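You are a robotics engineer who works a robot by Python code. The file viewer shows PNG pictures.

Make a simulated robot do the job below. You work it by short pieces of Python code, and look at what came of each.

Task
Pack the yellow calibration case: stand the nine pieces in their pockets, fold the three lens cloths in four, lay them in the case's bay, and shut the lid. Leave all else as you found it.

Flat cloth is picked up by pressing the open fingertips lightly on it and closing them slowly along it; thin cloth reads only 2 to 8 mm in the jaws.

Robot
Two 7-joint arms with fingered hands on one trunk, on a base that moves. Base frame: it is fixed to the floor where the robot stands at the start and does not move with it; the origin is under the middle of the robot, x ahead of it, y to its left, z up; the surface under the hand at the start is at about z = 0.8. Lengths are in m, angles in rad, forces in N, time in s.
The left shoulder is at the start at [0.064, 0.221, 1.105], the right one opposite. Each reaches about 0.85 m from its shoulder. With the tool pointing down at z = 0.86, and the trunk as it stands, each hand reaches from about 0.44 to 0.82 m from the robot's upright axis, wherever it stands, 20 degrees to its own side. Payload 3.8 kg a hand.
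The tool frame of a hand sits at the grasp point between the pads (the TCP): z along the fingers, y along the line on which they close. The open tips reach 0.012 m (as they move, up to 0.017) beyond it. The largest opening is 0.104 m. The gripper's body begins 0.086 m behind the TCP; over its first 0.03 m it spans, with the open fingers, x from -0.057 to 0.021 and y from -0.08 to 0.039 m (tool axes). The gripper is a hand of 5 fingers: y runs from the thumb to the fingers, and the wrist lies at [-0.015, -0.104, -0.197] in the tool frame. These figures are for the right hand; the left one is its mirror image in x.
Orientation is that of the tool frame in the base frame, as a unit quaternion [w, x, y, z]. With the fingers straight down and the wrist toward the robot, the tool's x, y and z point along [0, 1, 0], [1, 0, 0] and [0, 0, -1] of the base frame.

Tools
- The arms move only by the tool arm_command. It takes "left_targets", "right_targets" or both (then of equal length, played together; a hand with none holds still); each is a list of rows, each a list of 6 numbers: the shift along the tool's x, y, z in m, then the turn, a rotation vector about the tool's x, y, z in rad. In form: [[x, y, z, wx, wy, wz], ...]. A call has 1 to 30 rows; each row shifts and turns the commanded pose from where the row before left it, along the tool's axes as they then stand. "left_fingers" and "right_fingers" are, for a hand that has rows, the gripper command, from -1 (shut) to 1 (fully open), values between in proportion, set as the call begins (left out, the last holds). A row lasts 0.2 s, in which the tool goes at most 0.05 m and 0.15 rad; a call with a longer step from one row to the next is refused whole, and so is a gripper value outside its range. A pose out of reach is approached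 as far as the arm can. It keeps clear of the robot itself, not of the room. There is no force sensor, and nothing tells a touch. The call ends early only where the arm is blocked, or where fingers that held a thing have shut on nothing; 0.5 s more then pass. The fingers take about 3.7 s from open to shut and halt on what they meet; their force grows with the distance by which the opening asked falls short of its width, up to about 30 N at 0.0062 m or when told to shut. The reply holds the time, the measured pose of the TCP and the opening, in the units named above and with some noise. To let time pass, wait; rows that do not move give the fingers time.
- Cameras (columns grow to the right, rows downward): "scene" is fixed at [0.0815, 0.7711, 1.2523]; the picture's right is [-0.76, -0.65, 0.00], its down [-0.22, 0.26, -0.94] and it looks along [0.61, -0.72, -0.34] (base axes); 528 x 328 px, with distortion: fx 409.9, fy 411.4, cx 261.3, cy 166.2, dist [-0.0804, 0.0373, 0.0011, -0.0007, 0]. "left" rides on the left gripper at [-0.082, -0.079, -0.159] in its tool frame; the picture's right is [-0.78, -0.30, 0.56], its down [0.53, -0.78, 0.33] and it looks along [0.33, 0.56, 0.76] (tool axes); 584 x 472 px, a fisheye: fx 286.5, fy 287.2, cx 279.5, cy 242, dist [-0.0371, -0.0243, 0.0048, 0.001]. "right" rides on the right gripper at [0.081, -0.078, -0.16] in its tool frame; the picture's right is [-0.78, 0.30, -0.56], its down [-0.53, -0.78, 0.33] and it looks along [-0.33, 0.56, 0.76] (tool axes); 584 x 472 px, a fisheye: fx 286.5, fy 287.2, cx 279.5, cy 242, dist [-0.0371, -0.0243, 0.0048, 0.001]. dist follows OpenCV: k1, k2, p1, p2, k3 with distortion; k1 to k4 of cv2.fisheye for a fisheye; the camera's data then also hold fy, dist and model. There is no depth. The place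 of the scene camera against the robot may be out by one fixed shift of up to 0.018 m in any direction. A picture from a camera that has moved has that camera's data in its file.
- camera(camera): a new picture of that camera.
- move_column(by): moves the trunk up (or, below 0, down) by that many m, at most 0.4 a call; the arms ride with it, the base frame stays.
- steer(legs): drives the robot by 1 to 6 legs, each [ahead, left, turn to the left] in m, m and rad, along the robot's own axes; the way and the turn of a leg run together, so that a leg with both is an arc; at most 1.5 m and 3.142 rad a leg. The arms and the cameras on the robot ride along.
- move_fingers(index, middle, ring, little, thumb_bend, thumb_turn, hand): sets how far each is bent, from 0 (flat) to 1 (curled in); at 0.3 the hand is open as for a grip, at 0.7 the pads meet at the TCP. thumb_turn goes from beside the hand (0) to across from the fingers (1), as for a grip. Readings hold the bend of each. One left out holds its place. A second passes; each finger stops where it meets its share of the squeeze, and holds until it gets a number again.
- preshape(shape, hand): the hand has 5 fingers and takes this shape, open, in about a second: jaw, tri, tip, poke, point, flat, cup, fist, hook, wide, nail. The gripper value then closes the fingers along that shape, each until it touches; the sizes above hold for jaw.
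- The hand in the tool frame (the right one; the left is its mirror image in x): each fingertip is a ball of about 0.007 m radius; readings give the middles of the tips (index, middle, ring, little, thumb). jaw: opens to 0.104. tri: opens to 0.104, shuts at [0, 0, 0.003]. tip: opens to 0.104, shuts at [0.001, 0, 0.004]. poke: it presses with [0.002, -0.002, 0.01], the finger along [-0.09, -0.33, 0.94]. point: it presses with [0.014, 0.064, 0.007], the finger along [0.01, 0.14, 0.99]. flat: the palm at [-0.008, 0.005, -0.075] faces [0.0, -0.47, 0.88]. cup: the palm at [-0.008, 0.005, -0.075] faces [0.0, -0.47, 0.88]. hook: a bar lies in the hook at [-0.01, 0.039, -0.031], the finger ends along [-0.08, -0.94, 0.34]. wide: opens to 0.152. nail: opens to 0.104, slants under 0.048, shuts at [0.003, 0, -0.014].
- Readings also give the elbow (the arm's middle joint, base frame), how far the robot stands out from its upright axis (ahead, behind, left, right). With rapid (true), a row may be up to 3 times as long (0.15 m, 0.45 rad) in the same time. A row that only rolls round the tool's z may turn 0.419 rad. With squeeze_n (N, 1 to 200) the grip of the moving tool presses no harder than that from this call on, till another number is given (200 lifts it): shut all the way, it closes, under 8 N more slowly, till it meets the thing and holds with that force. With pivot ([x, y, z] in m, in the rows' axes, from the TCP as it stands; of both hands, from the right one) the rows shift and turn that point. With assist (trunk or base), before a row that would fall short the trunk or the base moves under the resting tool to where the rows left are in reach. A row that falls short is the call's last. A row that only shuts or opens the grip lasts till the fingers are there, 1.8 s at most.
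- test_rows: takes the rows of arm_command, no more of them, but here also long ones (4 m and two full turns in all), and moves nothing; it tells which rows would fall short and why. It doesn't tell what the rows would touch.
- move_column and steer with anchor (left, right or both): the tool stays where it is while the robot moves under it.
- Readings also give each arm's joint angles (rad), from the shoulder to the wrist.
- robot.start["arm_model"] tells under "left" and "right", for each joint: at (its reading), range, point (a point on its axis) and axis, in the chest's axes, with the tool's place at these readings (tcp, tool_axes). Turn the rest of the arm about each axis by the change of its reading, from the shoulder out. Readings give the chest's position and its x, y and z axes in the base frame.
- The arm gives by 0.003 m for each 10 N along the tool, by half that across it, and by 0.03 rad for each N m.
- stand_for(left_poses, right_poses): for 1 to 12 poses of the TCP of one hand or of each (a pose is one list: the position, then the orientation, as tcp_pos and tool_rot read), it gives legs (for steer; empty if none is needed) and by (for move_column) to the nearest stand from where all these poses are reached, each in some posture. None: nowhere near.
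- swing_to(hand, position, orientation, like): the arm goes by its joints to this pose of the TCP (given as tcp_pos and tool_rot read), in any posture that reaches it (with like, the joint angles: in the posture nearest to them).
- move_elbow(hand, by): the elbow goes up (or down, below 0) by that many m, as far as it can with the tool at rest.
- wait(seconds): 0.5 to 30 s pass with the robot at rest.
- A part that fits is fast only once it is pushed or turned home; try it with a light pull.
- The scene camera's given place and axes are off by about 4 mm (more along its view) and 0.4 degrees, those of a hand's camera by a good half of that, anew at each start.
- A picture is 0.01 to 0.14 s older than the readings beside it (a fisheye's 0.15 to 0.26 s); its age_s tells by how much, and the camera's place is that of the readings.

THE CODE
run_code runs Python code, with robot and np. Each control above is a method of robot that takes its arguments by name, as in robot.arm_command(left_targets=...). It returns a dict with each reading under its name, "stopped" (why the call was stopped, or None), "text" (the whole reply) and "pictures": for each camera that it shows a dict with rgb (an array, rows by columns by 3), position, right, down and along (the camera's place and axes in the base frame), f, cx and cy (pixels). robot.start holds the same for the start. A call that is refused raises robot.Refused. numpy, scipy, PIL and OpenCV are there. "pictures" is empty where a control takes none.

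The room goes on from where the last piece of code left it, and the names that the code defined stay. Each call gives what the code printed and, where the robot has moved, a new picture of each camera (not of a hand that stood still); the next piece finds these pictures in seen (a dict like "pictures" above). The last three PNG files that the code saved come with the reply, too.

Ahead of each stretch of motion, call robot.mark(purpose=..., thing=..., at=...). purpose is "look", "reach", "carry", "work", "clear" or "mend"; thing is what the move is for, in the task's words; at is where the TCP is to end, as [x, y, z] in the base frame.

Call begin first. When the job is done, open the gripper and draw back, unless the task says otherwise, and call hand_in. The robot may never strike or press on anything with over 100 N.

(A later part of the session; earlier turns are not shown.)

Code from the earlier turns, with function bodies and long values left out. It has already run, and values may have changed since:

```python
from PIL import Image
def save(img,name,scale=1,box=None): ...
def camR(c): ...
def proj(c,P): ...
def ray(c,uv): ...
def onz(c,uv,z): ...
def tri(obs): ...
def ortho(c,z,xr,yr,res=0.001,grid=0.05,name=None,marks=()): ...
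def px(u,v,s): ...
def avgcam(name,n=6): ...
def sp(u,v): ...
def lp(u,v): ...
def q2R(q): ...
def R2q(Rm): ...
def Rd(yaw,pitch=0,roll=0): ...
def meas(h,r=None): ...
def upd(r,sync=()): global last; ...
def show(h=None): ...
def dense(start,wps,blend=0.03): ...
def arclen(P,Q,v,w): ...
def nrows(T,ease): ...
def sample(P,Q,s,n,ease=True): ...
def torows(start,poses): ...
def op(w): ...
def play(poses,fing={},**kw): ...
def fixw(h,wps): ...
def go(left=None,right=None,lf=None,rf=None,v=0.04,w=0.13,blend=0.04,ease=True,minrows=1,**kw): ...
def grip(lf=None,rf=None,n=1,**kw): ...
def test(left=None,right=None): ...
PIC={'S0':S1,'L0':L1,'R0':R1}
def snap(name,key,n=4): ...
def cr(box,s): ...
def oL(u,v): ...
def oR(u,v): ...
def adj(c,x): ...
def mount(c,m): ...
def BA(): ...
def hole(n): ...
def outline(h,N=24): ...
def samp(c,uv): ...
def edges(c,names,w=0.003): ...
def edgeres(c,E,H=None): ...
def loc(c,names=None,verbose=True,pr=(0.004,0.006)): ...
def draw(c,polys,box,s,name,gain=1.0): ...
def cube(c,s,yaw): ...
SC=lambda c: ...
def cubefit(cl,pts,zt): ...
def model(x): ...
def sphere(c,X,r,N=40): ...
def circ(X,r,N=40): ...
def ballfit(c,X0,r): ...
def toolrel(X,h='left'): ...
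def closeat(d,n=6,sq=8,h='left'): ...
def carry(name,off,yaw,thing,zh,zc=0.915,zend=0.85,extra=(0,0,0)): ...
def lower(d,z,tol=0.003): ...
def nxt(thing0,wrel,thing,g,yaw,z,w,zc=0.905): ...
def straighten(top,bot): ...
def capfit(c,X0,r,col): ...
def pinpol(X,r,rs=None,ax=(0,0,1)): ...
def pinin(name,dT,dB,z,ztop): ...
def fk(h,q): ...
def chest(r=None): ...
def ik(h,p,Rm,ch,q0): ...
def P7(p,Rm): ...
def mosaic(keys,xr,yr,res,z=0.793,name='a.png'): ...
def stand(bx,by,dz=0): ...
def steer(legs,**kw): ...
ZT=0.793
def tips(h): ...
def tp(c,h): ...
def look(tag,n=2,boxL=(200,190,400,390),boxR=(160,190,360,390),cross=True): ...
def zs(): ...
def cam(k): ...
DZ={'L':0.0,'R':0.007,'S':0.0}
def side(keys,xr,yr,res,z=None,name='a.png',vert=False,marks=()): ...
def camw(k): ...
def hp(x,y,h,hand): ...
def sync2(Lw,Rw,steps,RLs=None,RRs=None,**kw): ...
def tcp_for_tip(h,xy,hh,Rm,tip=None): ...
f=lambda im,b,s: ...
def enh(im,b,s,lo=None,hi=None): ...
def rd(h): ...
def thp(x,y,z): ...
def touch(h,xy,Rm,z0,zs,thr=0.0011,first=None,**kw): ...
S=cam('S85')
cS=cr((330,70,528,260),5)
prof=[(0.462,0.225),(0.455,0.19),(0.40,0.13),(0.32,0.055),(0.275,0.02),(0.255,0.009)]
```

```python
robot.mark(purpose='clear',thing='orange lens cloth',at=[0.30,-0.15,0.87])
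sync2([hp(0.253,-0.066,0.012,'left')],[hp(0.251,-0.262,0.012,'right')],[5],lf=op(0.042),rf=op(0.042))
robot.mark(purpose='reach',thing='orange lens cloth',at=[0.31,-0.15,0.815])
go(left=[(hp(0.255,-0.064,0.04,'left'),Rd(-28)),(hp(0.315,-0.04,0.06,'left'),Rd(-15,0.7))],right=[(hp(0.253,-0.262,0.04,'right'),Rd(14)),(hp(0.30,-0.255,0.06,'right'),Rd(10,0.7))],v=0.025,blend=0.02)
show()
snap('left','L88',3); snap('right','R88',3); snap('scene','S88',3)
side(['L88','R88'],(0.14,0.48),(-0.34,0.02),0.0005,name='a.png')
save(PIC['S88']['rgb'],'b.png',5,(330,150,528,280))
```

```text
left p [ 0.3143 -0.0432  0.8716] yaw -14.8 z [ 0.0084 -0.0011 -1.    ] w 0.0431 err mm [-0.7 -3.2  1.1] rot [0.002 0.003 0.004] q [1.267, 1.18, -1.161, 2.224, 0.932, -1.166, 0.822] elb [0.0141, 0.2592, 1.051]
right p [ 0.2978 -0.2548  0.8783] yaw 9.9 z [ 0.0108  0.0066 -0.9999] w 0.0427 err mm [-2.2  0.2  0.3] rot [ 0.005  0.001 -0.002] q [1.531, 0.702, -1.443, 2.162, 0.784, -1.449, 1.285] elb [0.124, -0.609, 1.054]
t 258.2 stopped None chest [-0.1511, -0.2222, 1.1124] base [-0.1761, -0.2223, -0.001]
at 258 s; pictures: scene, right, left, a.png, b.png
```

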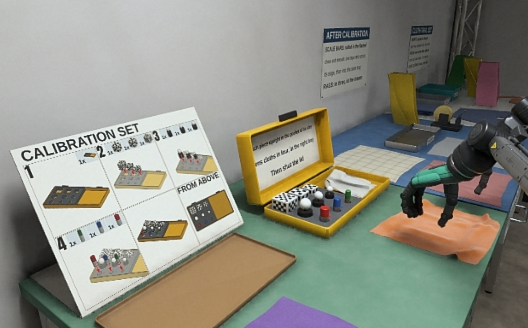

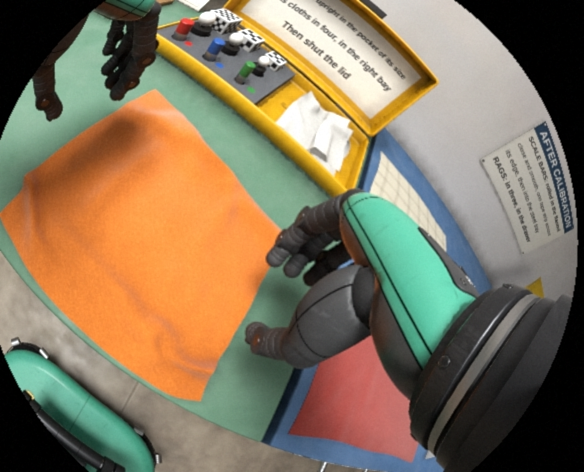

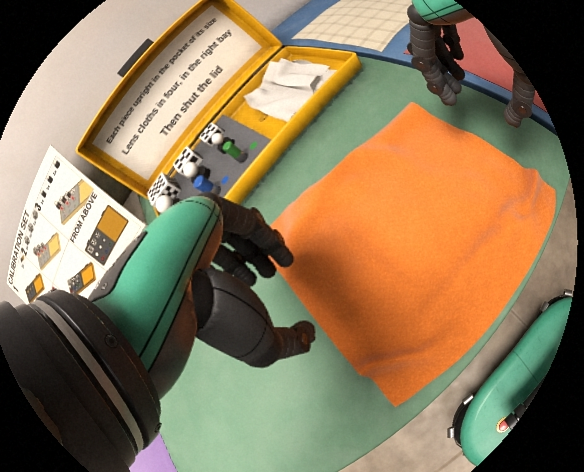

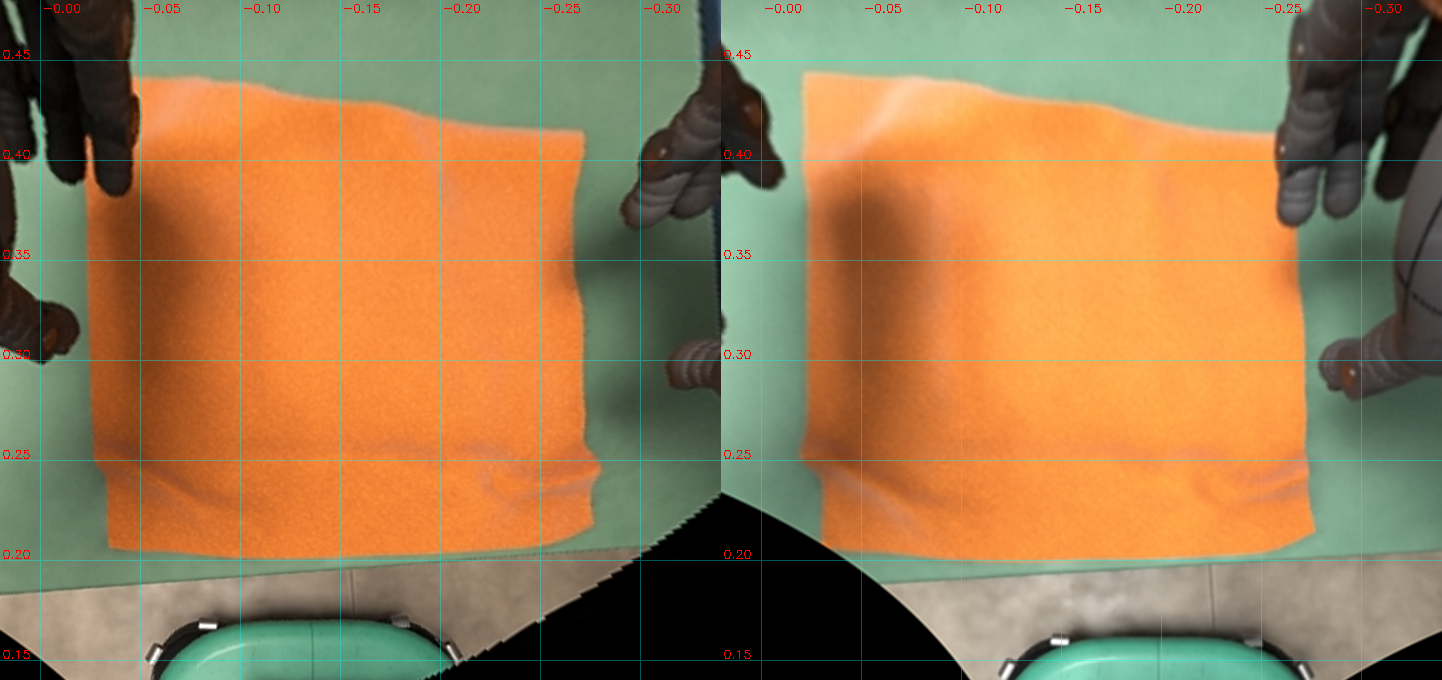

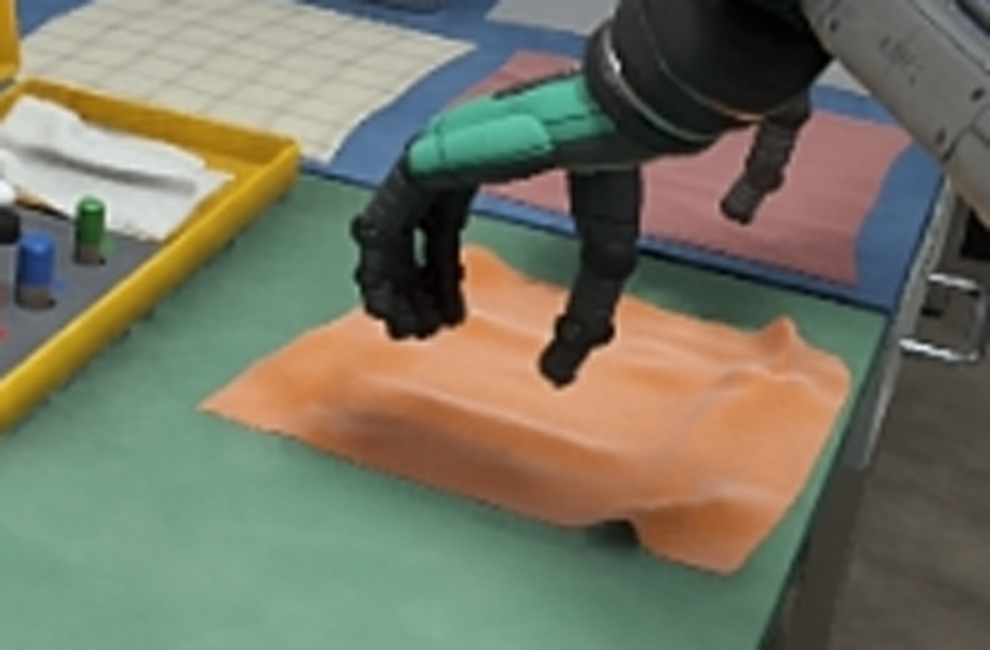

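```python
snap('scene','S88',10)
Image.fromarray(np.hstack([enh(PIC['L88']['rgb'],(380,85,570,235),5),enh(PIC['R88']['rgb'],(160,200,300,410),750/210)])).save('a.png')
save(PIC['S88']['rgb'],'b.png',12,(405,190,510,245))
Image.fromarray(np.hstack([enh(PIC['L87']['rgb'],(250,60,350,160),7),enh(PIC['R87']['rgb'],(260,120,360,220),7)])).save('c.png')
```

```text
at 258 s; pictures: a.png, b.png, c.png
```

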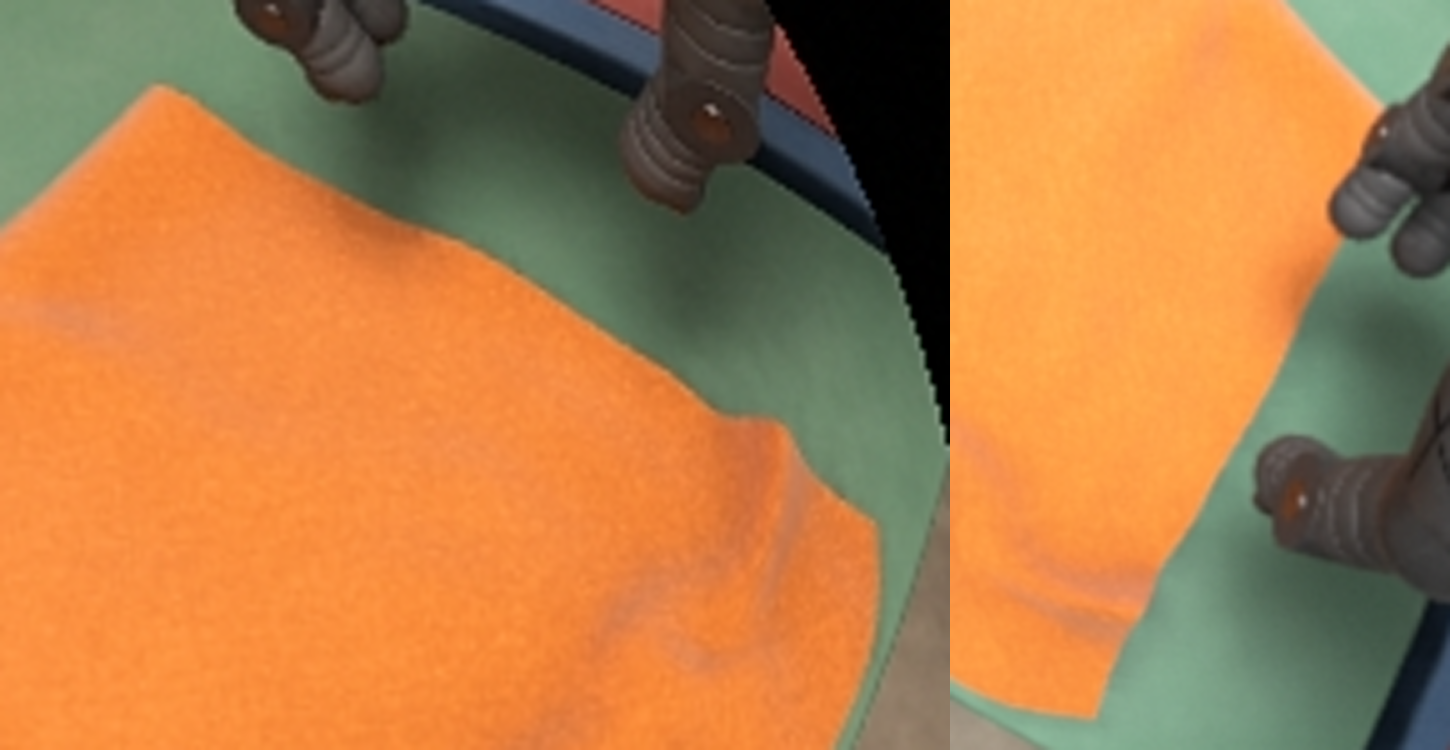

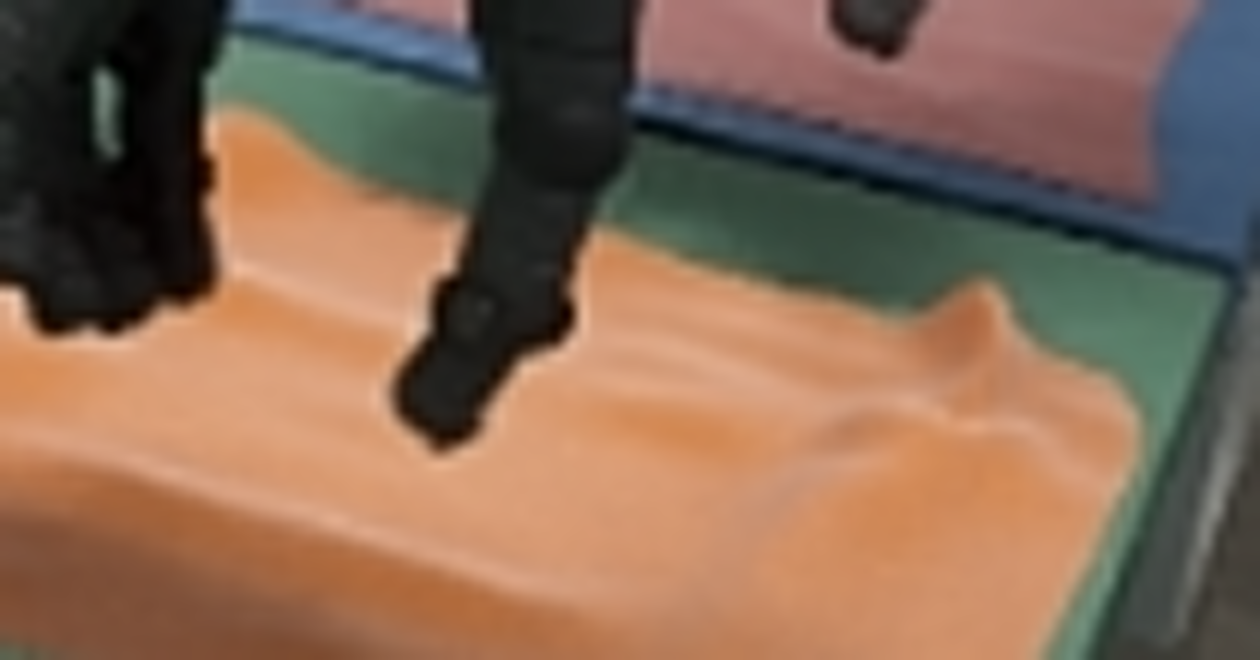

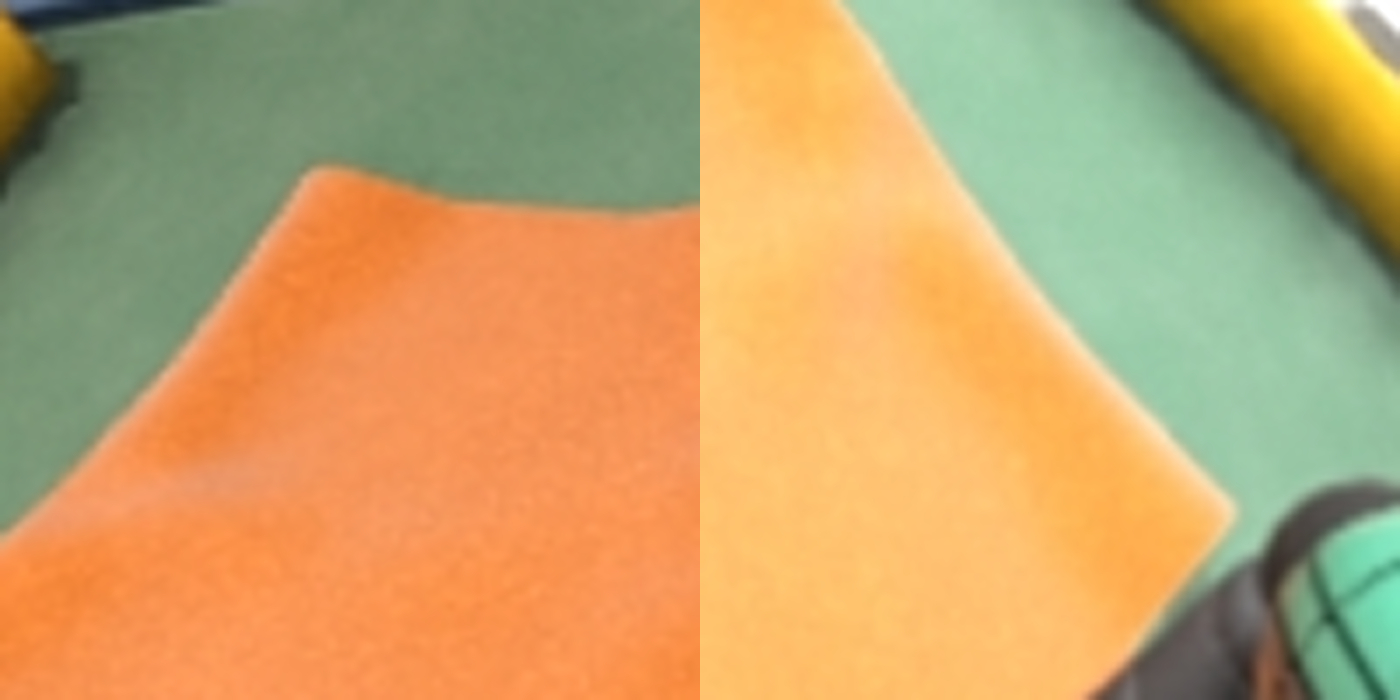

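```python
RL_,RR_=Rd(-12,0.7),Rd(12,0.7)
pl,pr=(0.325,-0.045),(0.329,-0.248)
go(left=[(hp(*pl,0.03,'left'),RL_),(hp(*pl,0.005,'left'),RL_)],right=[(hp(*pr,0.03,'right'),RR_),(hp(*pr,0.005,'right'),RR_)],v=0.016,blend=0.015); rd('left'); rd('right')
sync2([[*pl,0.8090]],[[*pr,0.8158]],[2]); rd('left'); rd('right')
look('89')
```

```text
cmd 0.8155 z 0.8165 dz 1.0 rot [1. 4. 6.] w 0.0431 tipy [ 0.0276  0.0293  0.0281 -0.0292] tipz [ 0.0035  0.0041 -0.0001  0.0037]
cmd 0.8230 z 0.8231 dz 0.1 rot [2. 3. 1.] w 0.0427 tipy [ 0.0286  0.0279  0.0286 -0.0291] tipz [ 0.0034  0.0034 -0.0002  0.0028]
cmd 0.8090 z 0.8107 dz 1.7 rot [ 1.  4. -1.] w 0.0431 tipy [ 0.0276  0.0293  0.0281 -0.0292] tipz [ 0.0035  0.0041 -0.0001  0.0037]
cmd 0.8158 z 0.8160 dz 0.2 rot [5. 3. 1.] w 0.0428 tipy [ 0.0286  0.0279  0.0286 -0.0291] tipz [ 0.0034  0.0034 -0.0002  0.0028]
at 261 s; pictures: scene, right, left, a.png, b.png
```

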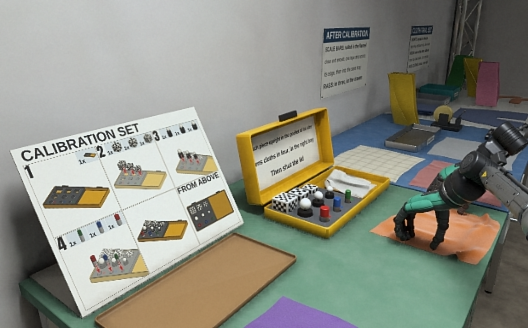

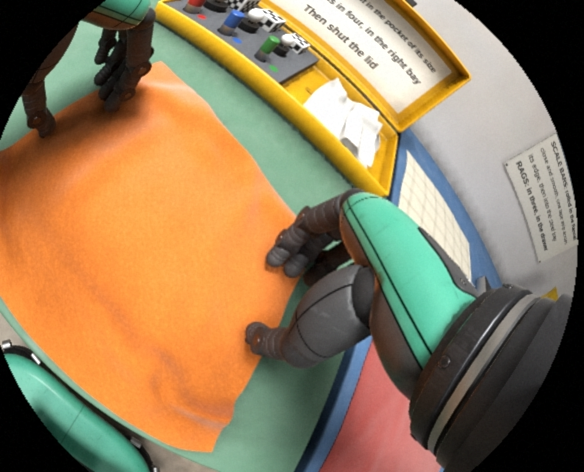

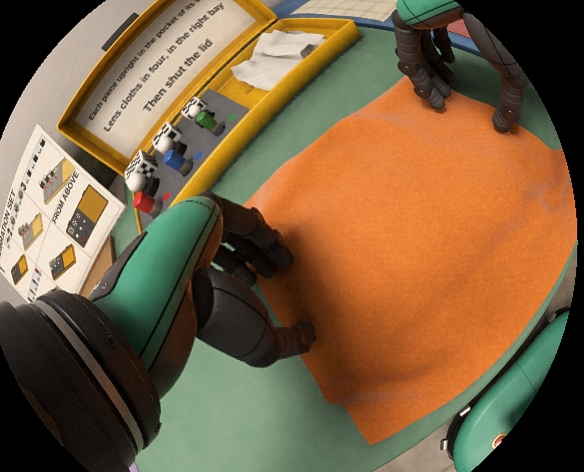

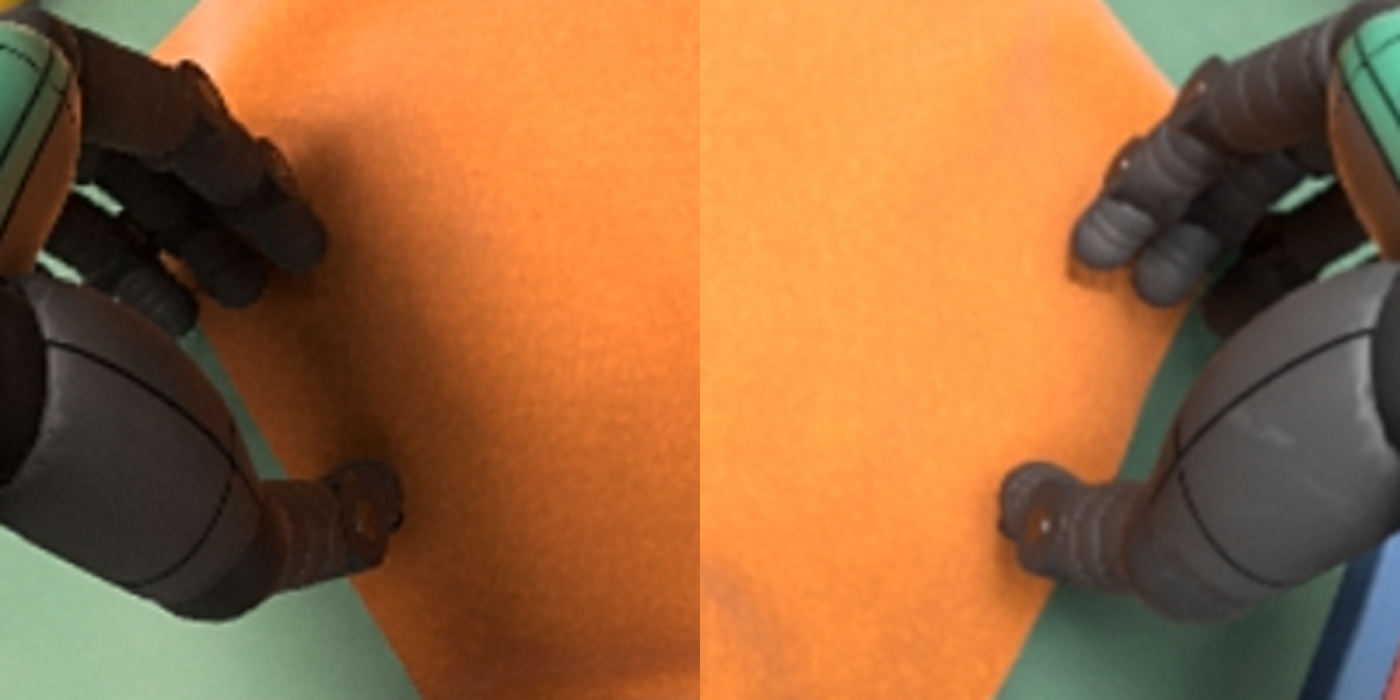

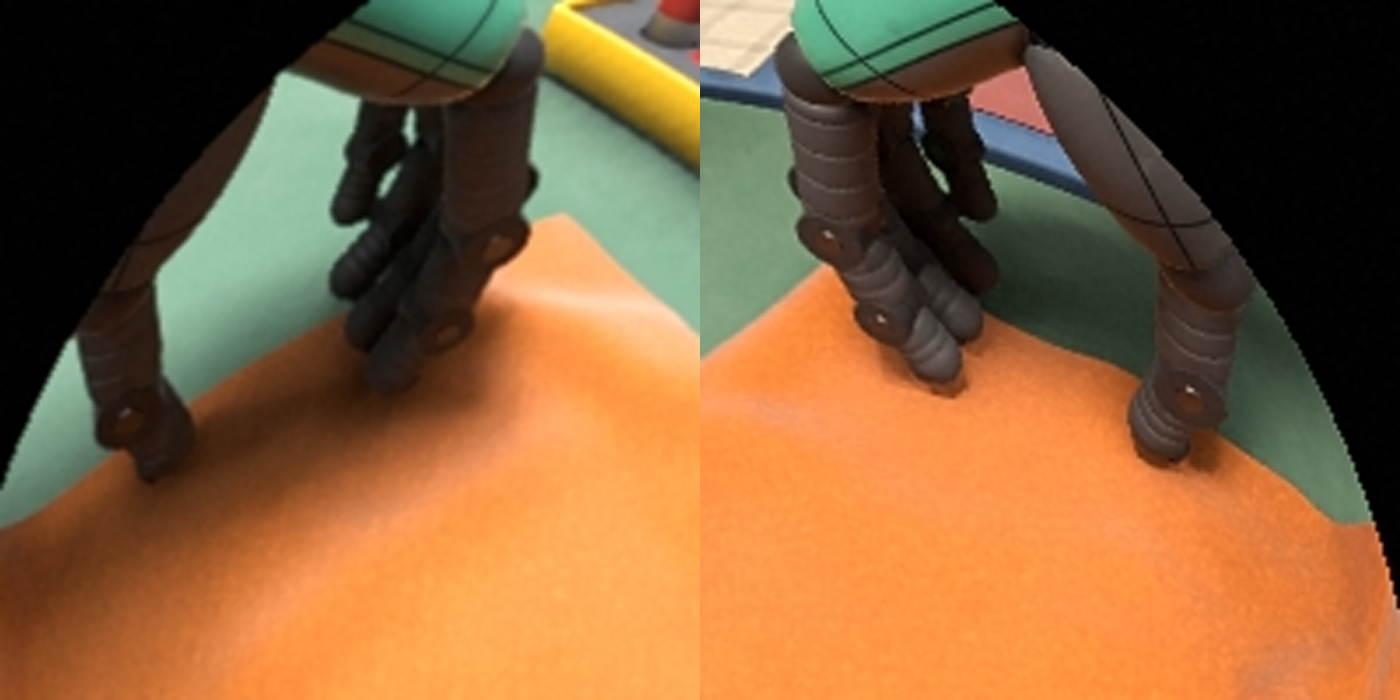

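```python
zl,zr=0.8075,0.8135
for i in range(3):
    sync2([[*pl,zl]],[[*pr,zr]],[1]); rd('left'); rd('right')
    dl=meas('left')[0][2]-zl-0.0010; dr=meas('right')[0][2]-zr-0.0001
    if dl>0.0016 and dr>0.0016: break
    zl-=max(0,0.0022-dl) if dl<=0.0016 else 0; zr-=max(0,0.0022-dr) if dr<=0.0016 else 0
print(dl,dr)
```

```text
cmd 0.8075 z 0.8110 dz 3.5 rot [ 1.  4. -1.] w 0.0414 tipy [ 0.0276  0.0293  0.0281 -0.0292] tipz [ 0.0035  0.0041 -0.0001  0.0037]
cmd 0.8135 z 0.8158 dz 2.3 rot [2. 3. 1.] w 0.0432 tipy [ 0.0286  0.0279  0.0286 -0.0291] tipz [ 0.0034  0.0034 -0.0002  0.0028]
0.0025000000000000586 0.002199999999999969
at 261 s; pictures: scene
```

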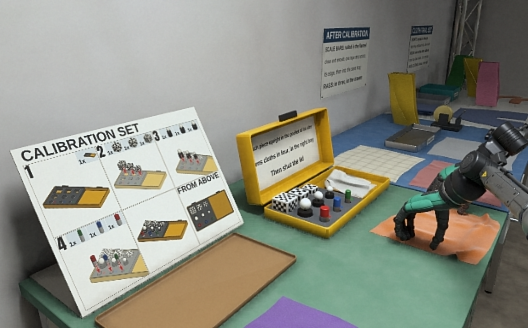

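```python
robot.mark(purpose='work',thing='orange lens cloth',at=[0.31,-0.147,0.96])
grip(lf=-1,rf=-1,n=2); rd('left'); rd('right')
look('90',cross=False); Image.open('a.png').save('c.png')
sync2([hp(*pl,0.035,'left')],[hp(*pr,0.035,'right')],[4]); rd('left'); rd('right')
look('91')
```

```text
cmd 0.8075 z 0.8116 dz 4.1 rot [-2.  4. -1.] w 0.0 tipy [ 0.0056  0.004   0.0002 -0.0078] tipz [0.0059 0.0053 0.0003 0.0037]
cmd 0.8135 z 0.8164 dz 2.9 rot [-6. -1. -0.] w 0.0 tipy [ 0.0034  0.0033  0.0005 -0.0055] tipz [0.0039 0.004  0.0019 0.0017]
STOPPED stopped in row 2 (left hand): the arm was blocked; the commanded pose is now the measured one
time_s: 264.8
left_tcp_pos: [0.3244, -0.0471, 0.8129]
left_tool_rot: [0.003, 0.776, 0.631, 0.005]
left_width: 0.0
left_shape: jaw
left_bend: [0.69, 0.71, 0.72, 0.72, 0.7, 1.0]
left_fingertips: [[-0.0074, 0.0056, 0.0059], [0.0107, 0.004, 0.0053], [0.0281, 0.0002, 0.0003], [0.0431, 0.001, -0.0122], [-0.0006, -0.007, 0.0038]]
left_joint angles: [1.192, 1.117, -1.251, 2.15, 0.749, -1.1, 0.925]
left_elbow: [0.022, 0.249, 1.0299]
right_tcp_pos: [0.3274, -0.2481, 0.8197]
right_tool_rot: [0.006, 0.629, 0.777, 0.006]
right_width: 0.0
right_shape: jaw
right_bend: [0.7, 0.71, 0.72, 0.72, 0.7, 1.0]
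right_
cmd 0.8129 z 0.8129 dz 0.0 rot [0. 0. 0.] w 0.0 tipy [ 0.0056  0.004   0.0002 -0.007 ] tipz [0.0059 0.0053 0.0003 0.0038]
cmd 0.8197 z 0.8197 dz 0.0 rot [0. 0. 0.] w 0.0 tipy [ 0.0034  0.0033  0.0005 -0.0046] tipz [0.0039 0.004  0.0019 0.002 ]
at 265 s; pictures: scene, right, left, c.png, a.png, b.png
```

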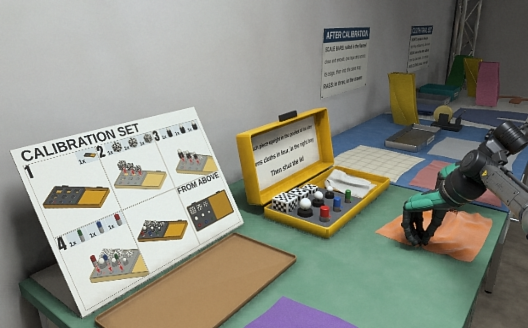

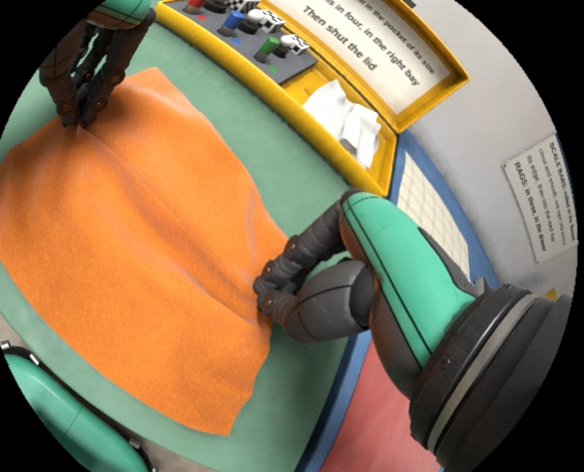

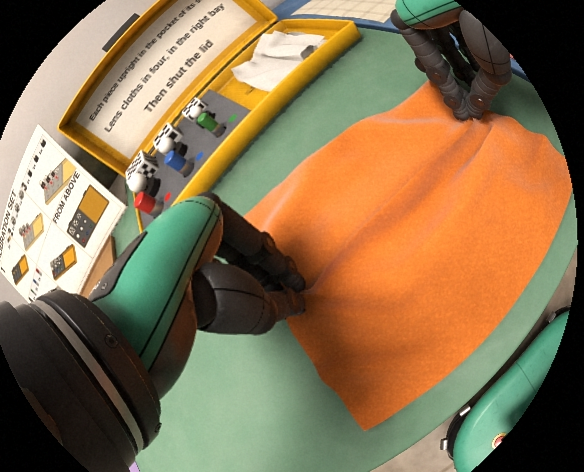

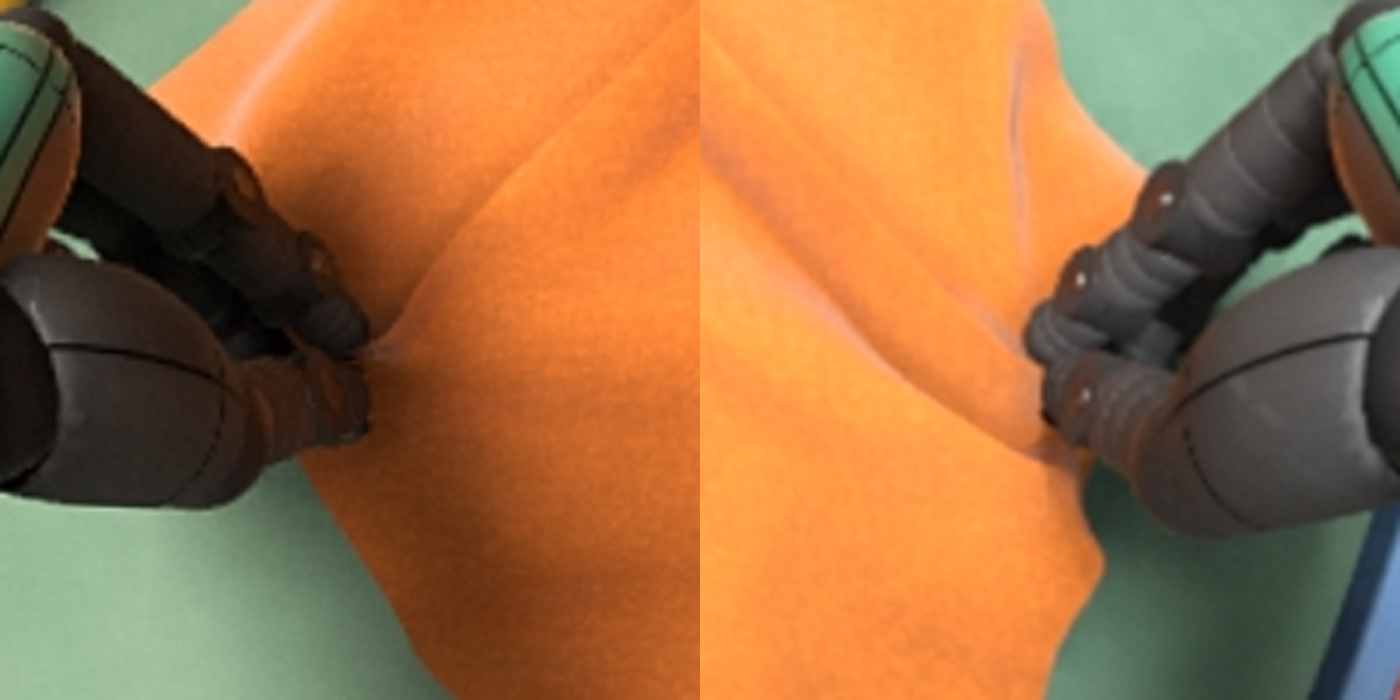

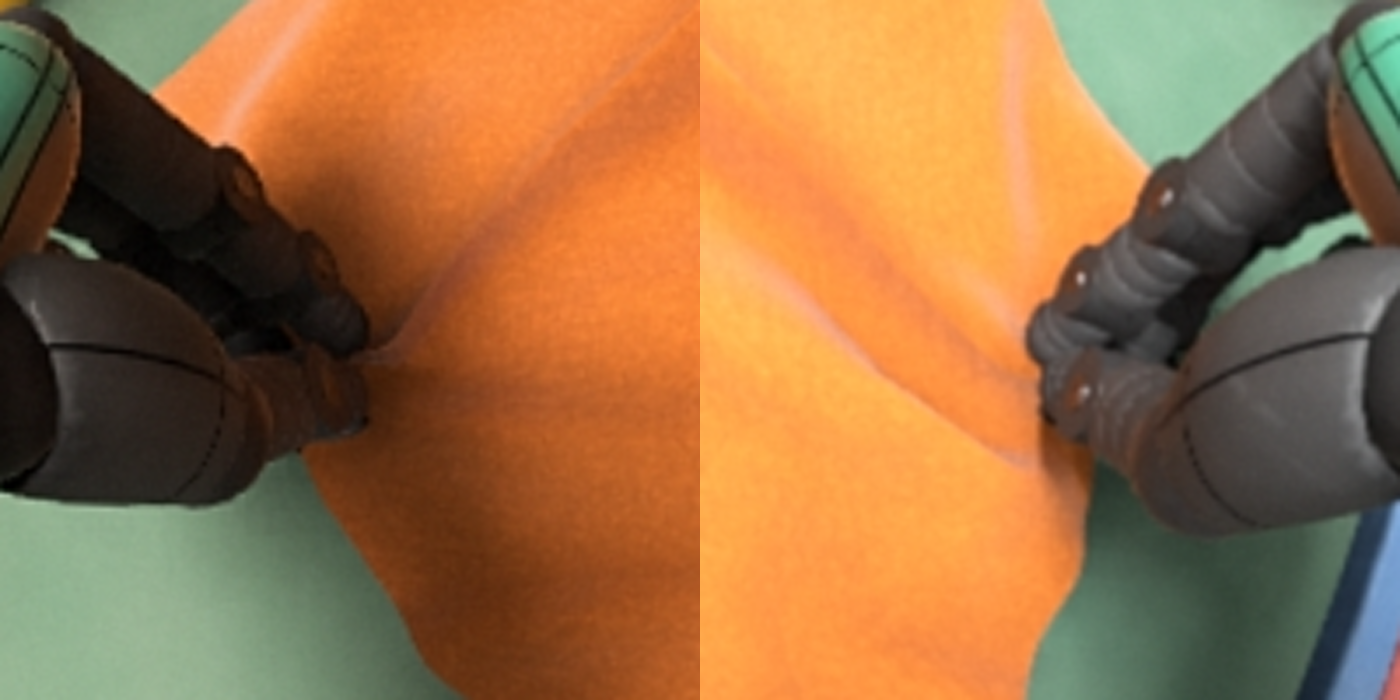

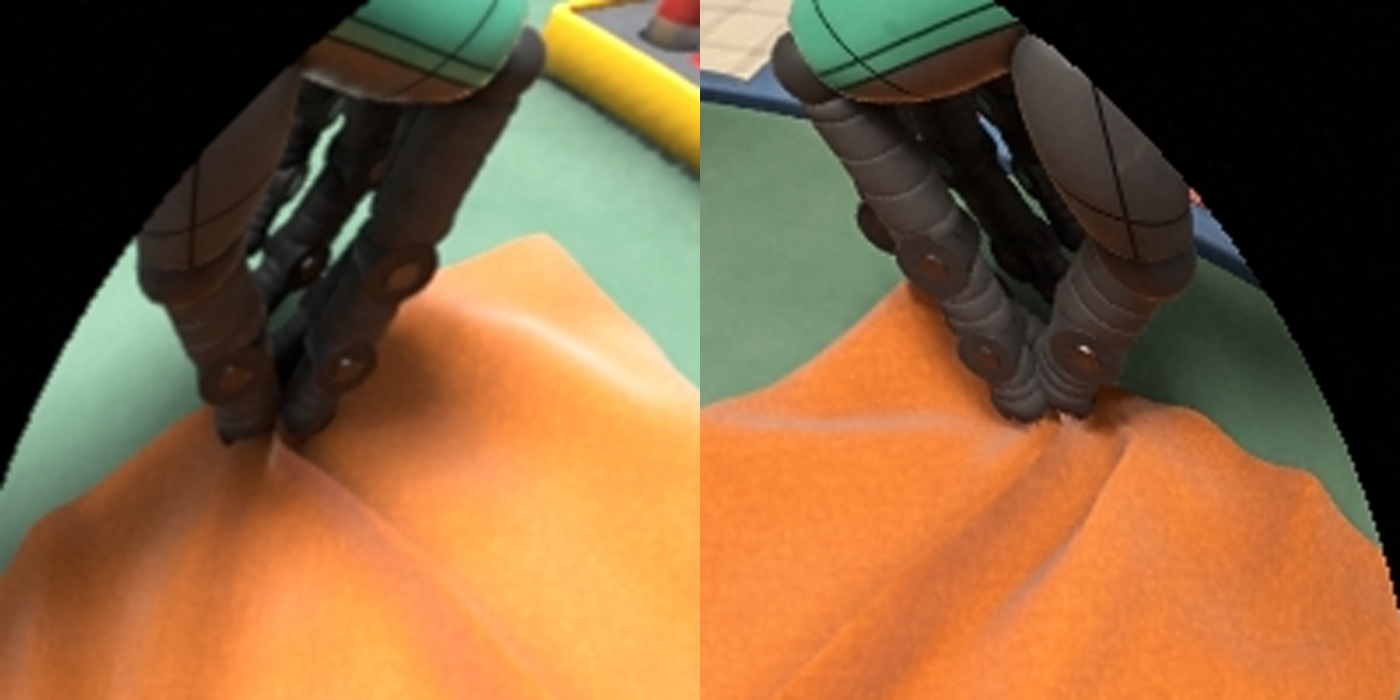

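```python
a=np.hstack([ortho(cam(k),ZT+DZ[k[0]],(0.18,0.50),(-0.32,0.02),0.0007) for k in ('L89','L90','L91')])
b=np.hstack([ortho(cam(k),ZT+DZ[k[0]],(0.18,0.50),(-0.32,0.02),0.0007) for k in ('R89','R90','R91')])
Image.fromarray(np.vstack([a,b])).save('a.png')
```

```text
at 265 s; pictures: a.png
```

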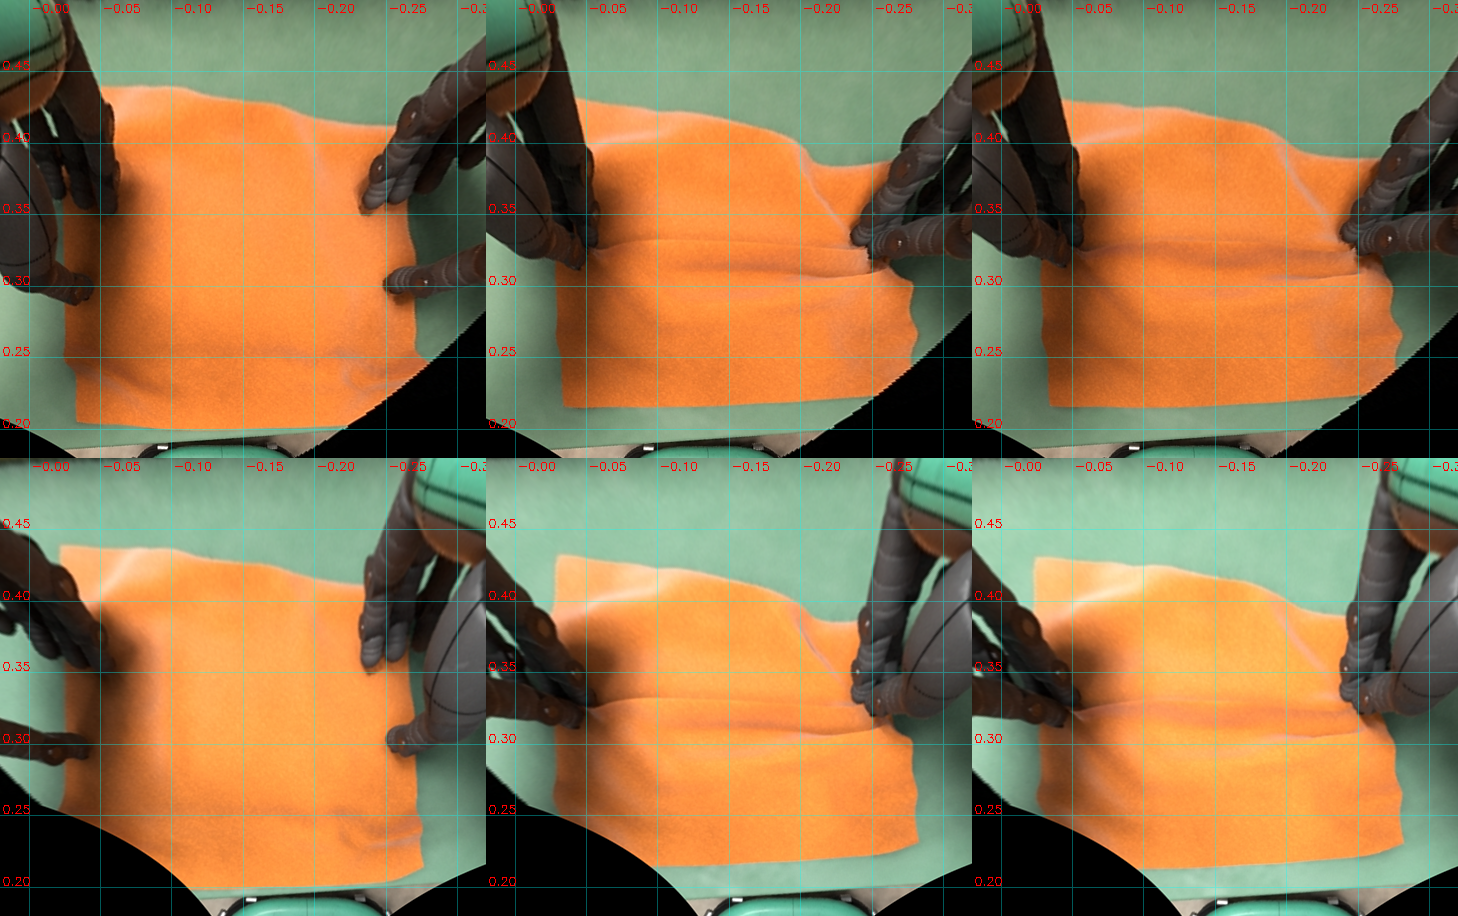

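```python
sync2([hp(*pl,0.024,'left')],[hp(*pr,0.022,'right')],[3],RLs=[RL_],RRs=[RR_]); rd('left'); rd('right')
look('92')
```

```text
cmd 0.8345 z 0.8346 dz 0.1 rot [ 1.  4. -4.] w 0.0 tipy [ 0.0056  0.004   0.0002 -0.007 ] tipz [0.0059 0.0053 0.0003 0.0038]
cmd 0.8400 z 0.8390 dz -1.0 rot [-5. -2. -0.] w 0.0 tipy [ 0.0034  0.0033  0.0005 -0.0046] tipz [0.0039 0.004  0.0019 0.002 ]
at 267 s; pictures: scene, right, left, a.png, b.png
```

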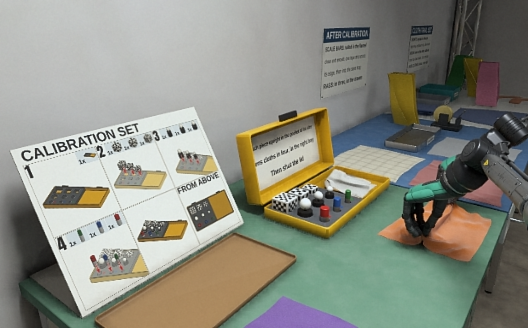

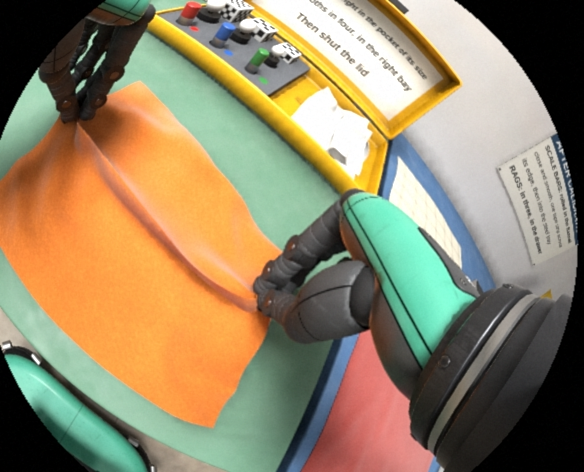

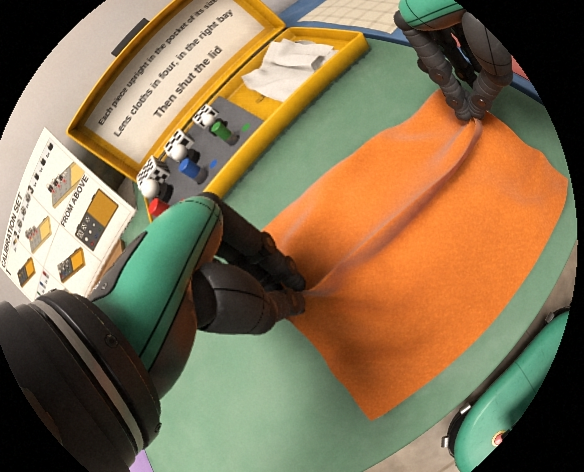

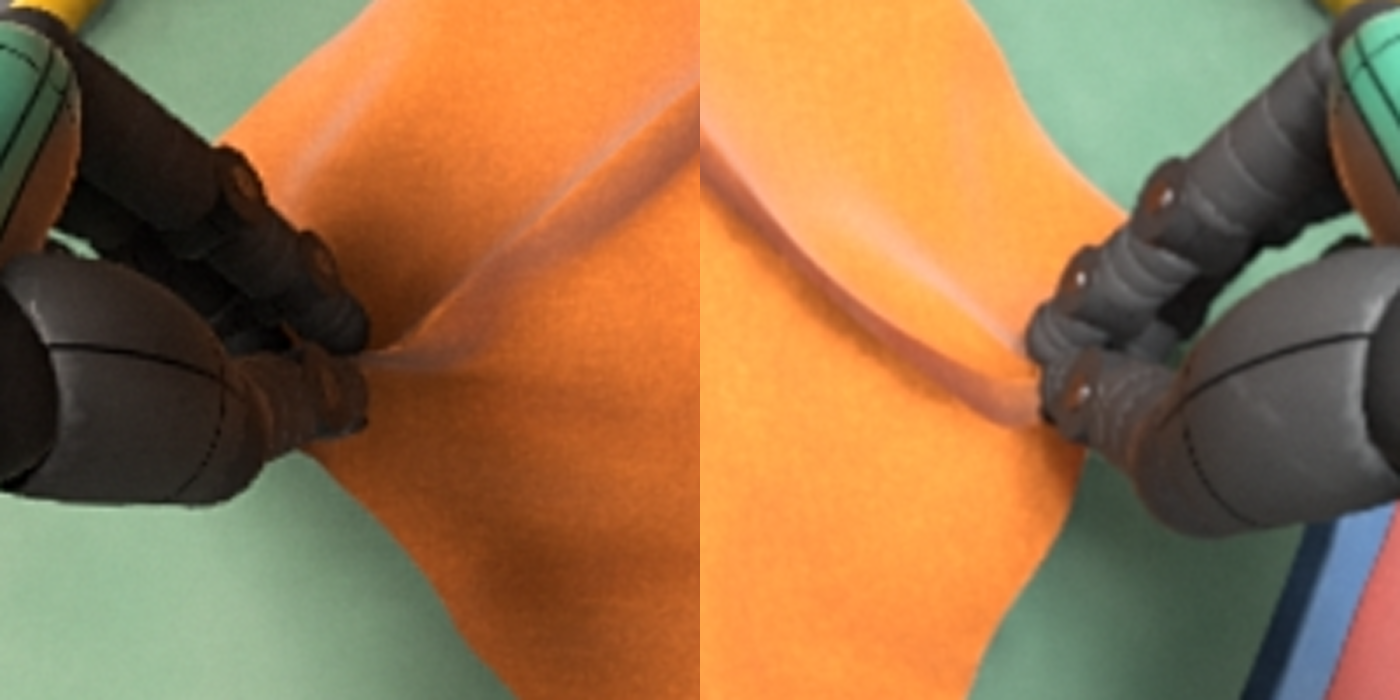

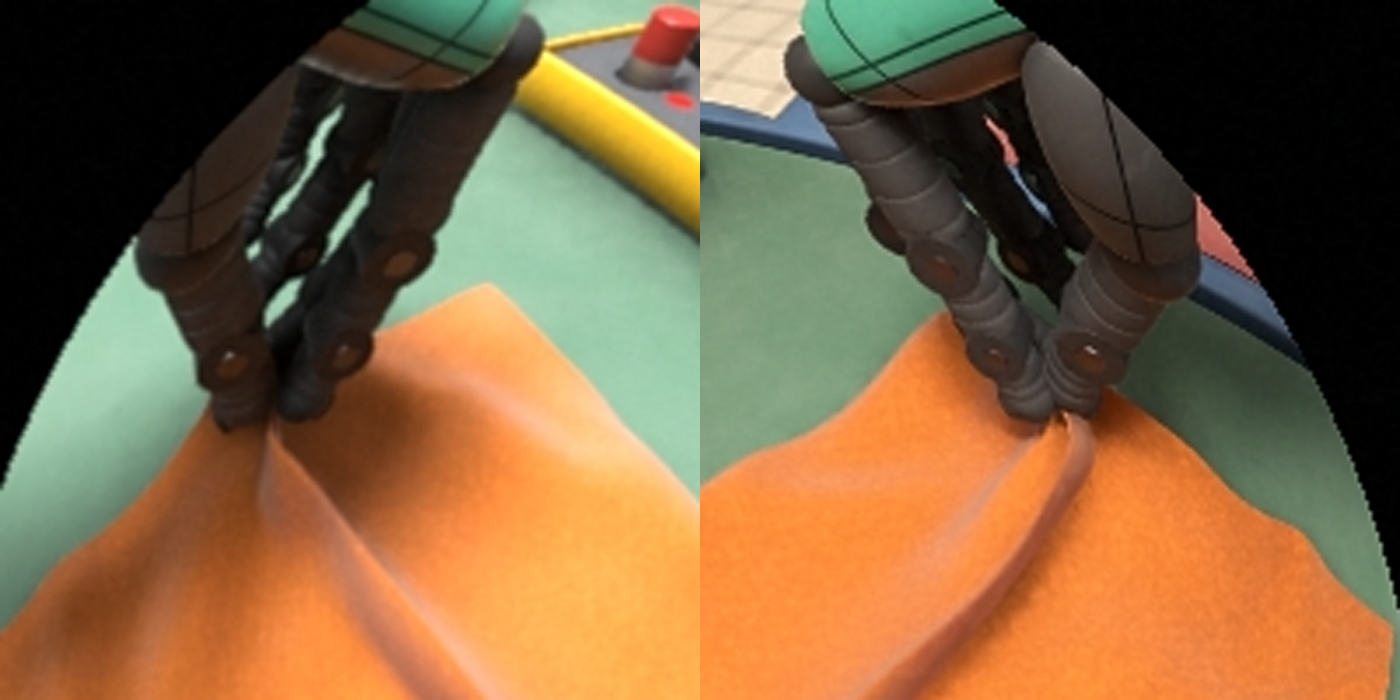

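```python
sync2([hp(0.318,-0.046,0.07,'left'),hp(0.285,-0.046,0.15,'left')],[hp(0.32,-0.247,0.068,'right'),hp(0.285,-0.247,0.148,'right')],[4,6]); show()
look('93'); snap('scene','S93',4)
save(PIC['S93']['rgb'],'c.png',7,(370,130,528,260))
```

```text
left p [ 0.2851 -0.0455  0.961 ] yaw -12.2 z [ 0.0125 -0.0028 -0.9999] w 0.0 err mm [0.1 0.5 0.5] rot [-0.    -0.001 -0.003] q [1.407, 1.201, -1.016, 2.332, 1.129, -1.391, 0.873] elb [0.0141, 0.2621, 1.0751]
right p [ 0.2851 -0.2468  0.9649] yaw 12.0 z [ 0.01   -0.0004 -0.9999] w 0.0 err mm [ 0.1  0.2 -1.1] rot [-0.003  0.002  0.   ] q [1.672, 0.665, -1.306, 2.178, 1.004, -1.58, 1.229] elb [0.134, -0.6009, 1.0909]
t 272.9 stopped None chest [-0.1514, -0.2221, 1.112] base [-0.1761, -0.2223, -0.001]
at 276 s; pictures: scene, right, left, a.png, b.png, c.png
```

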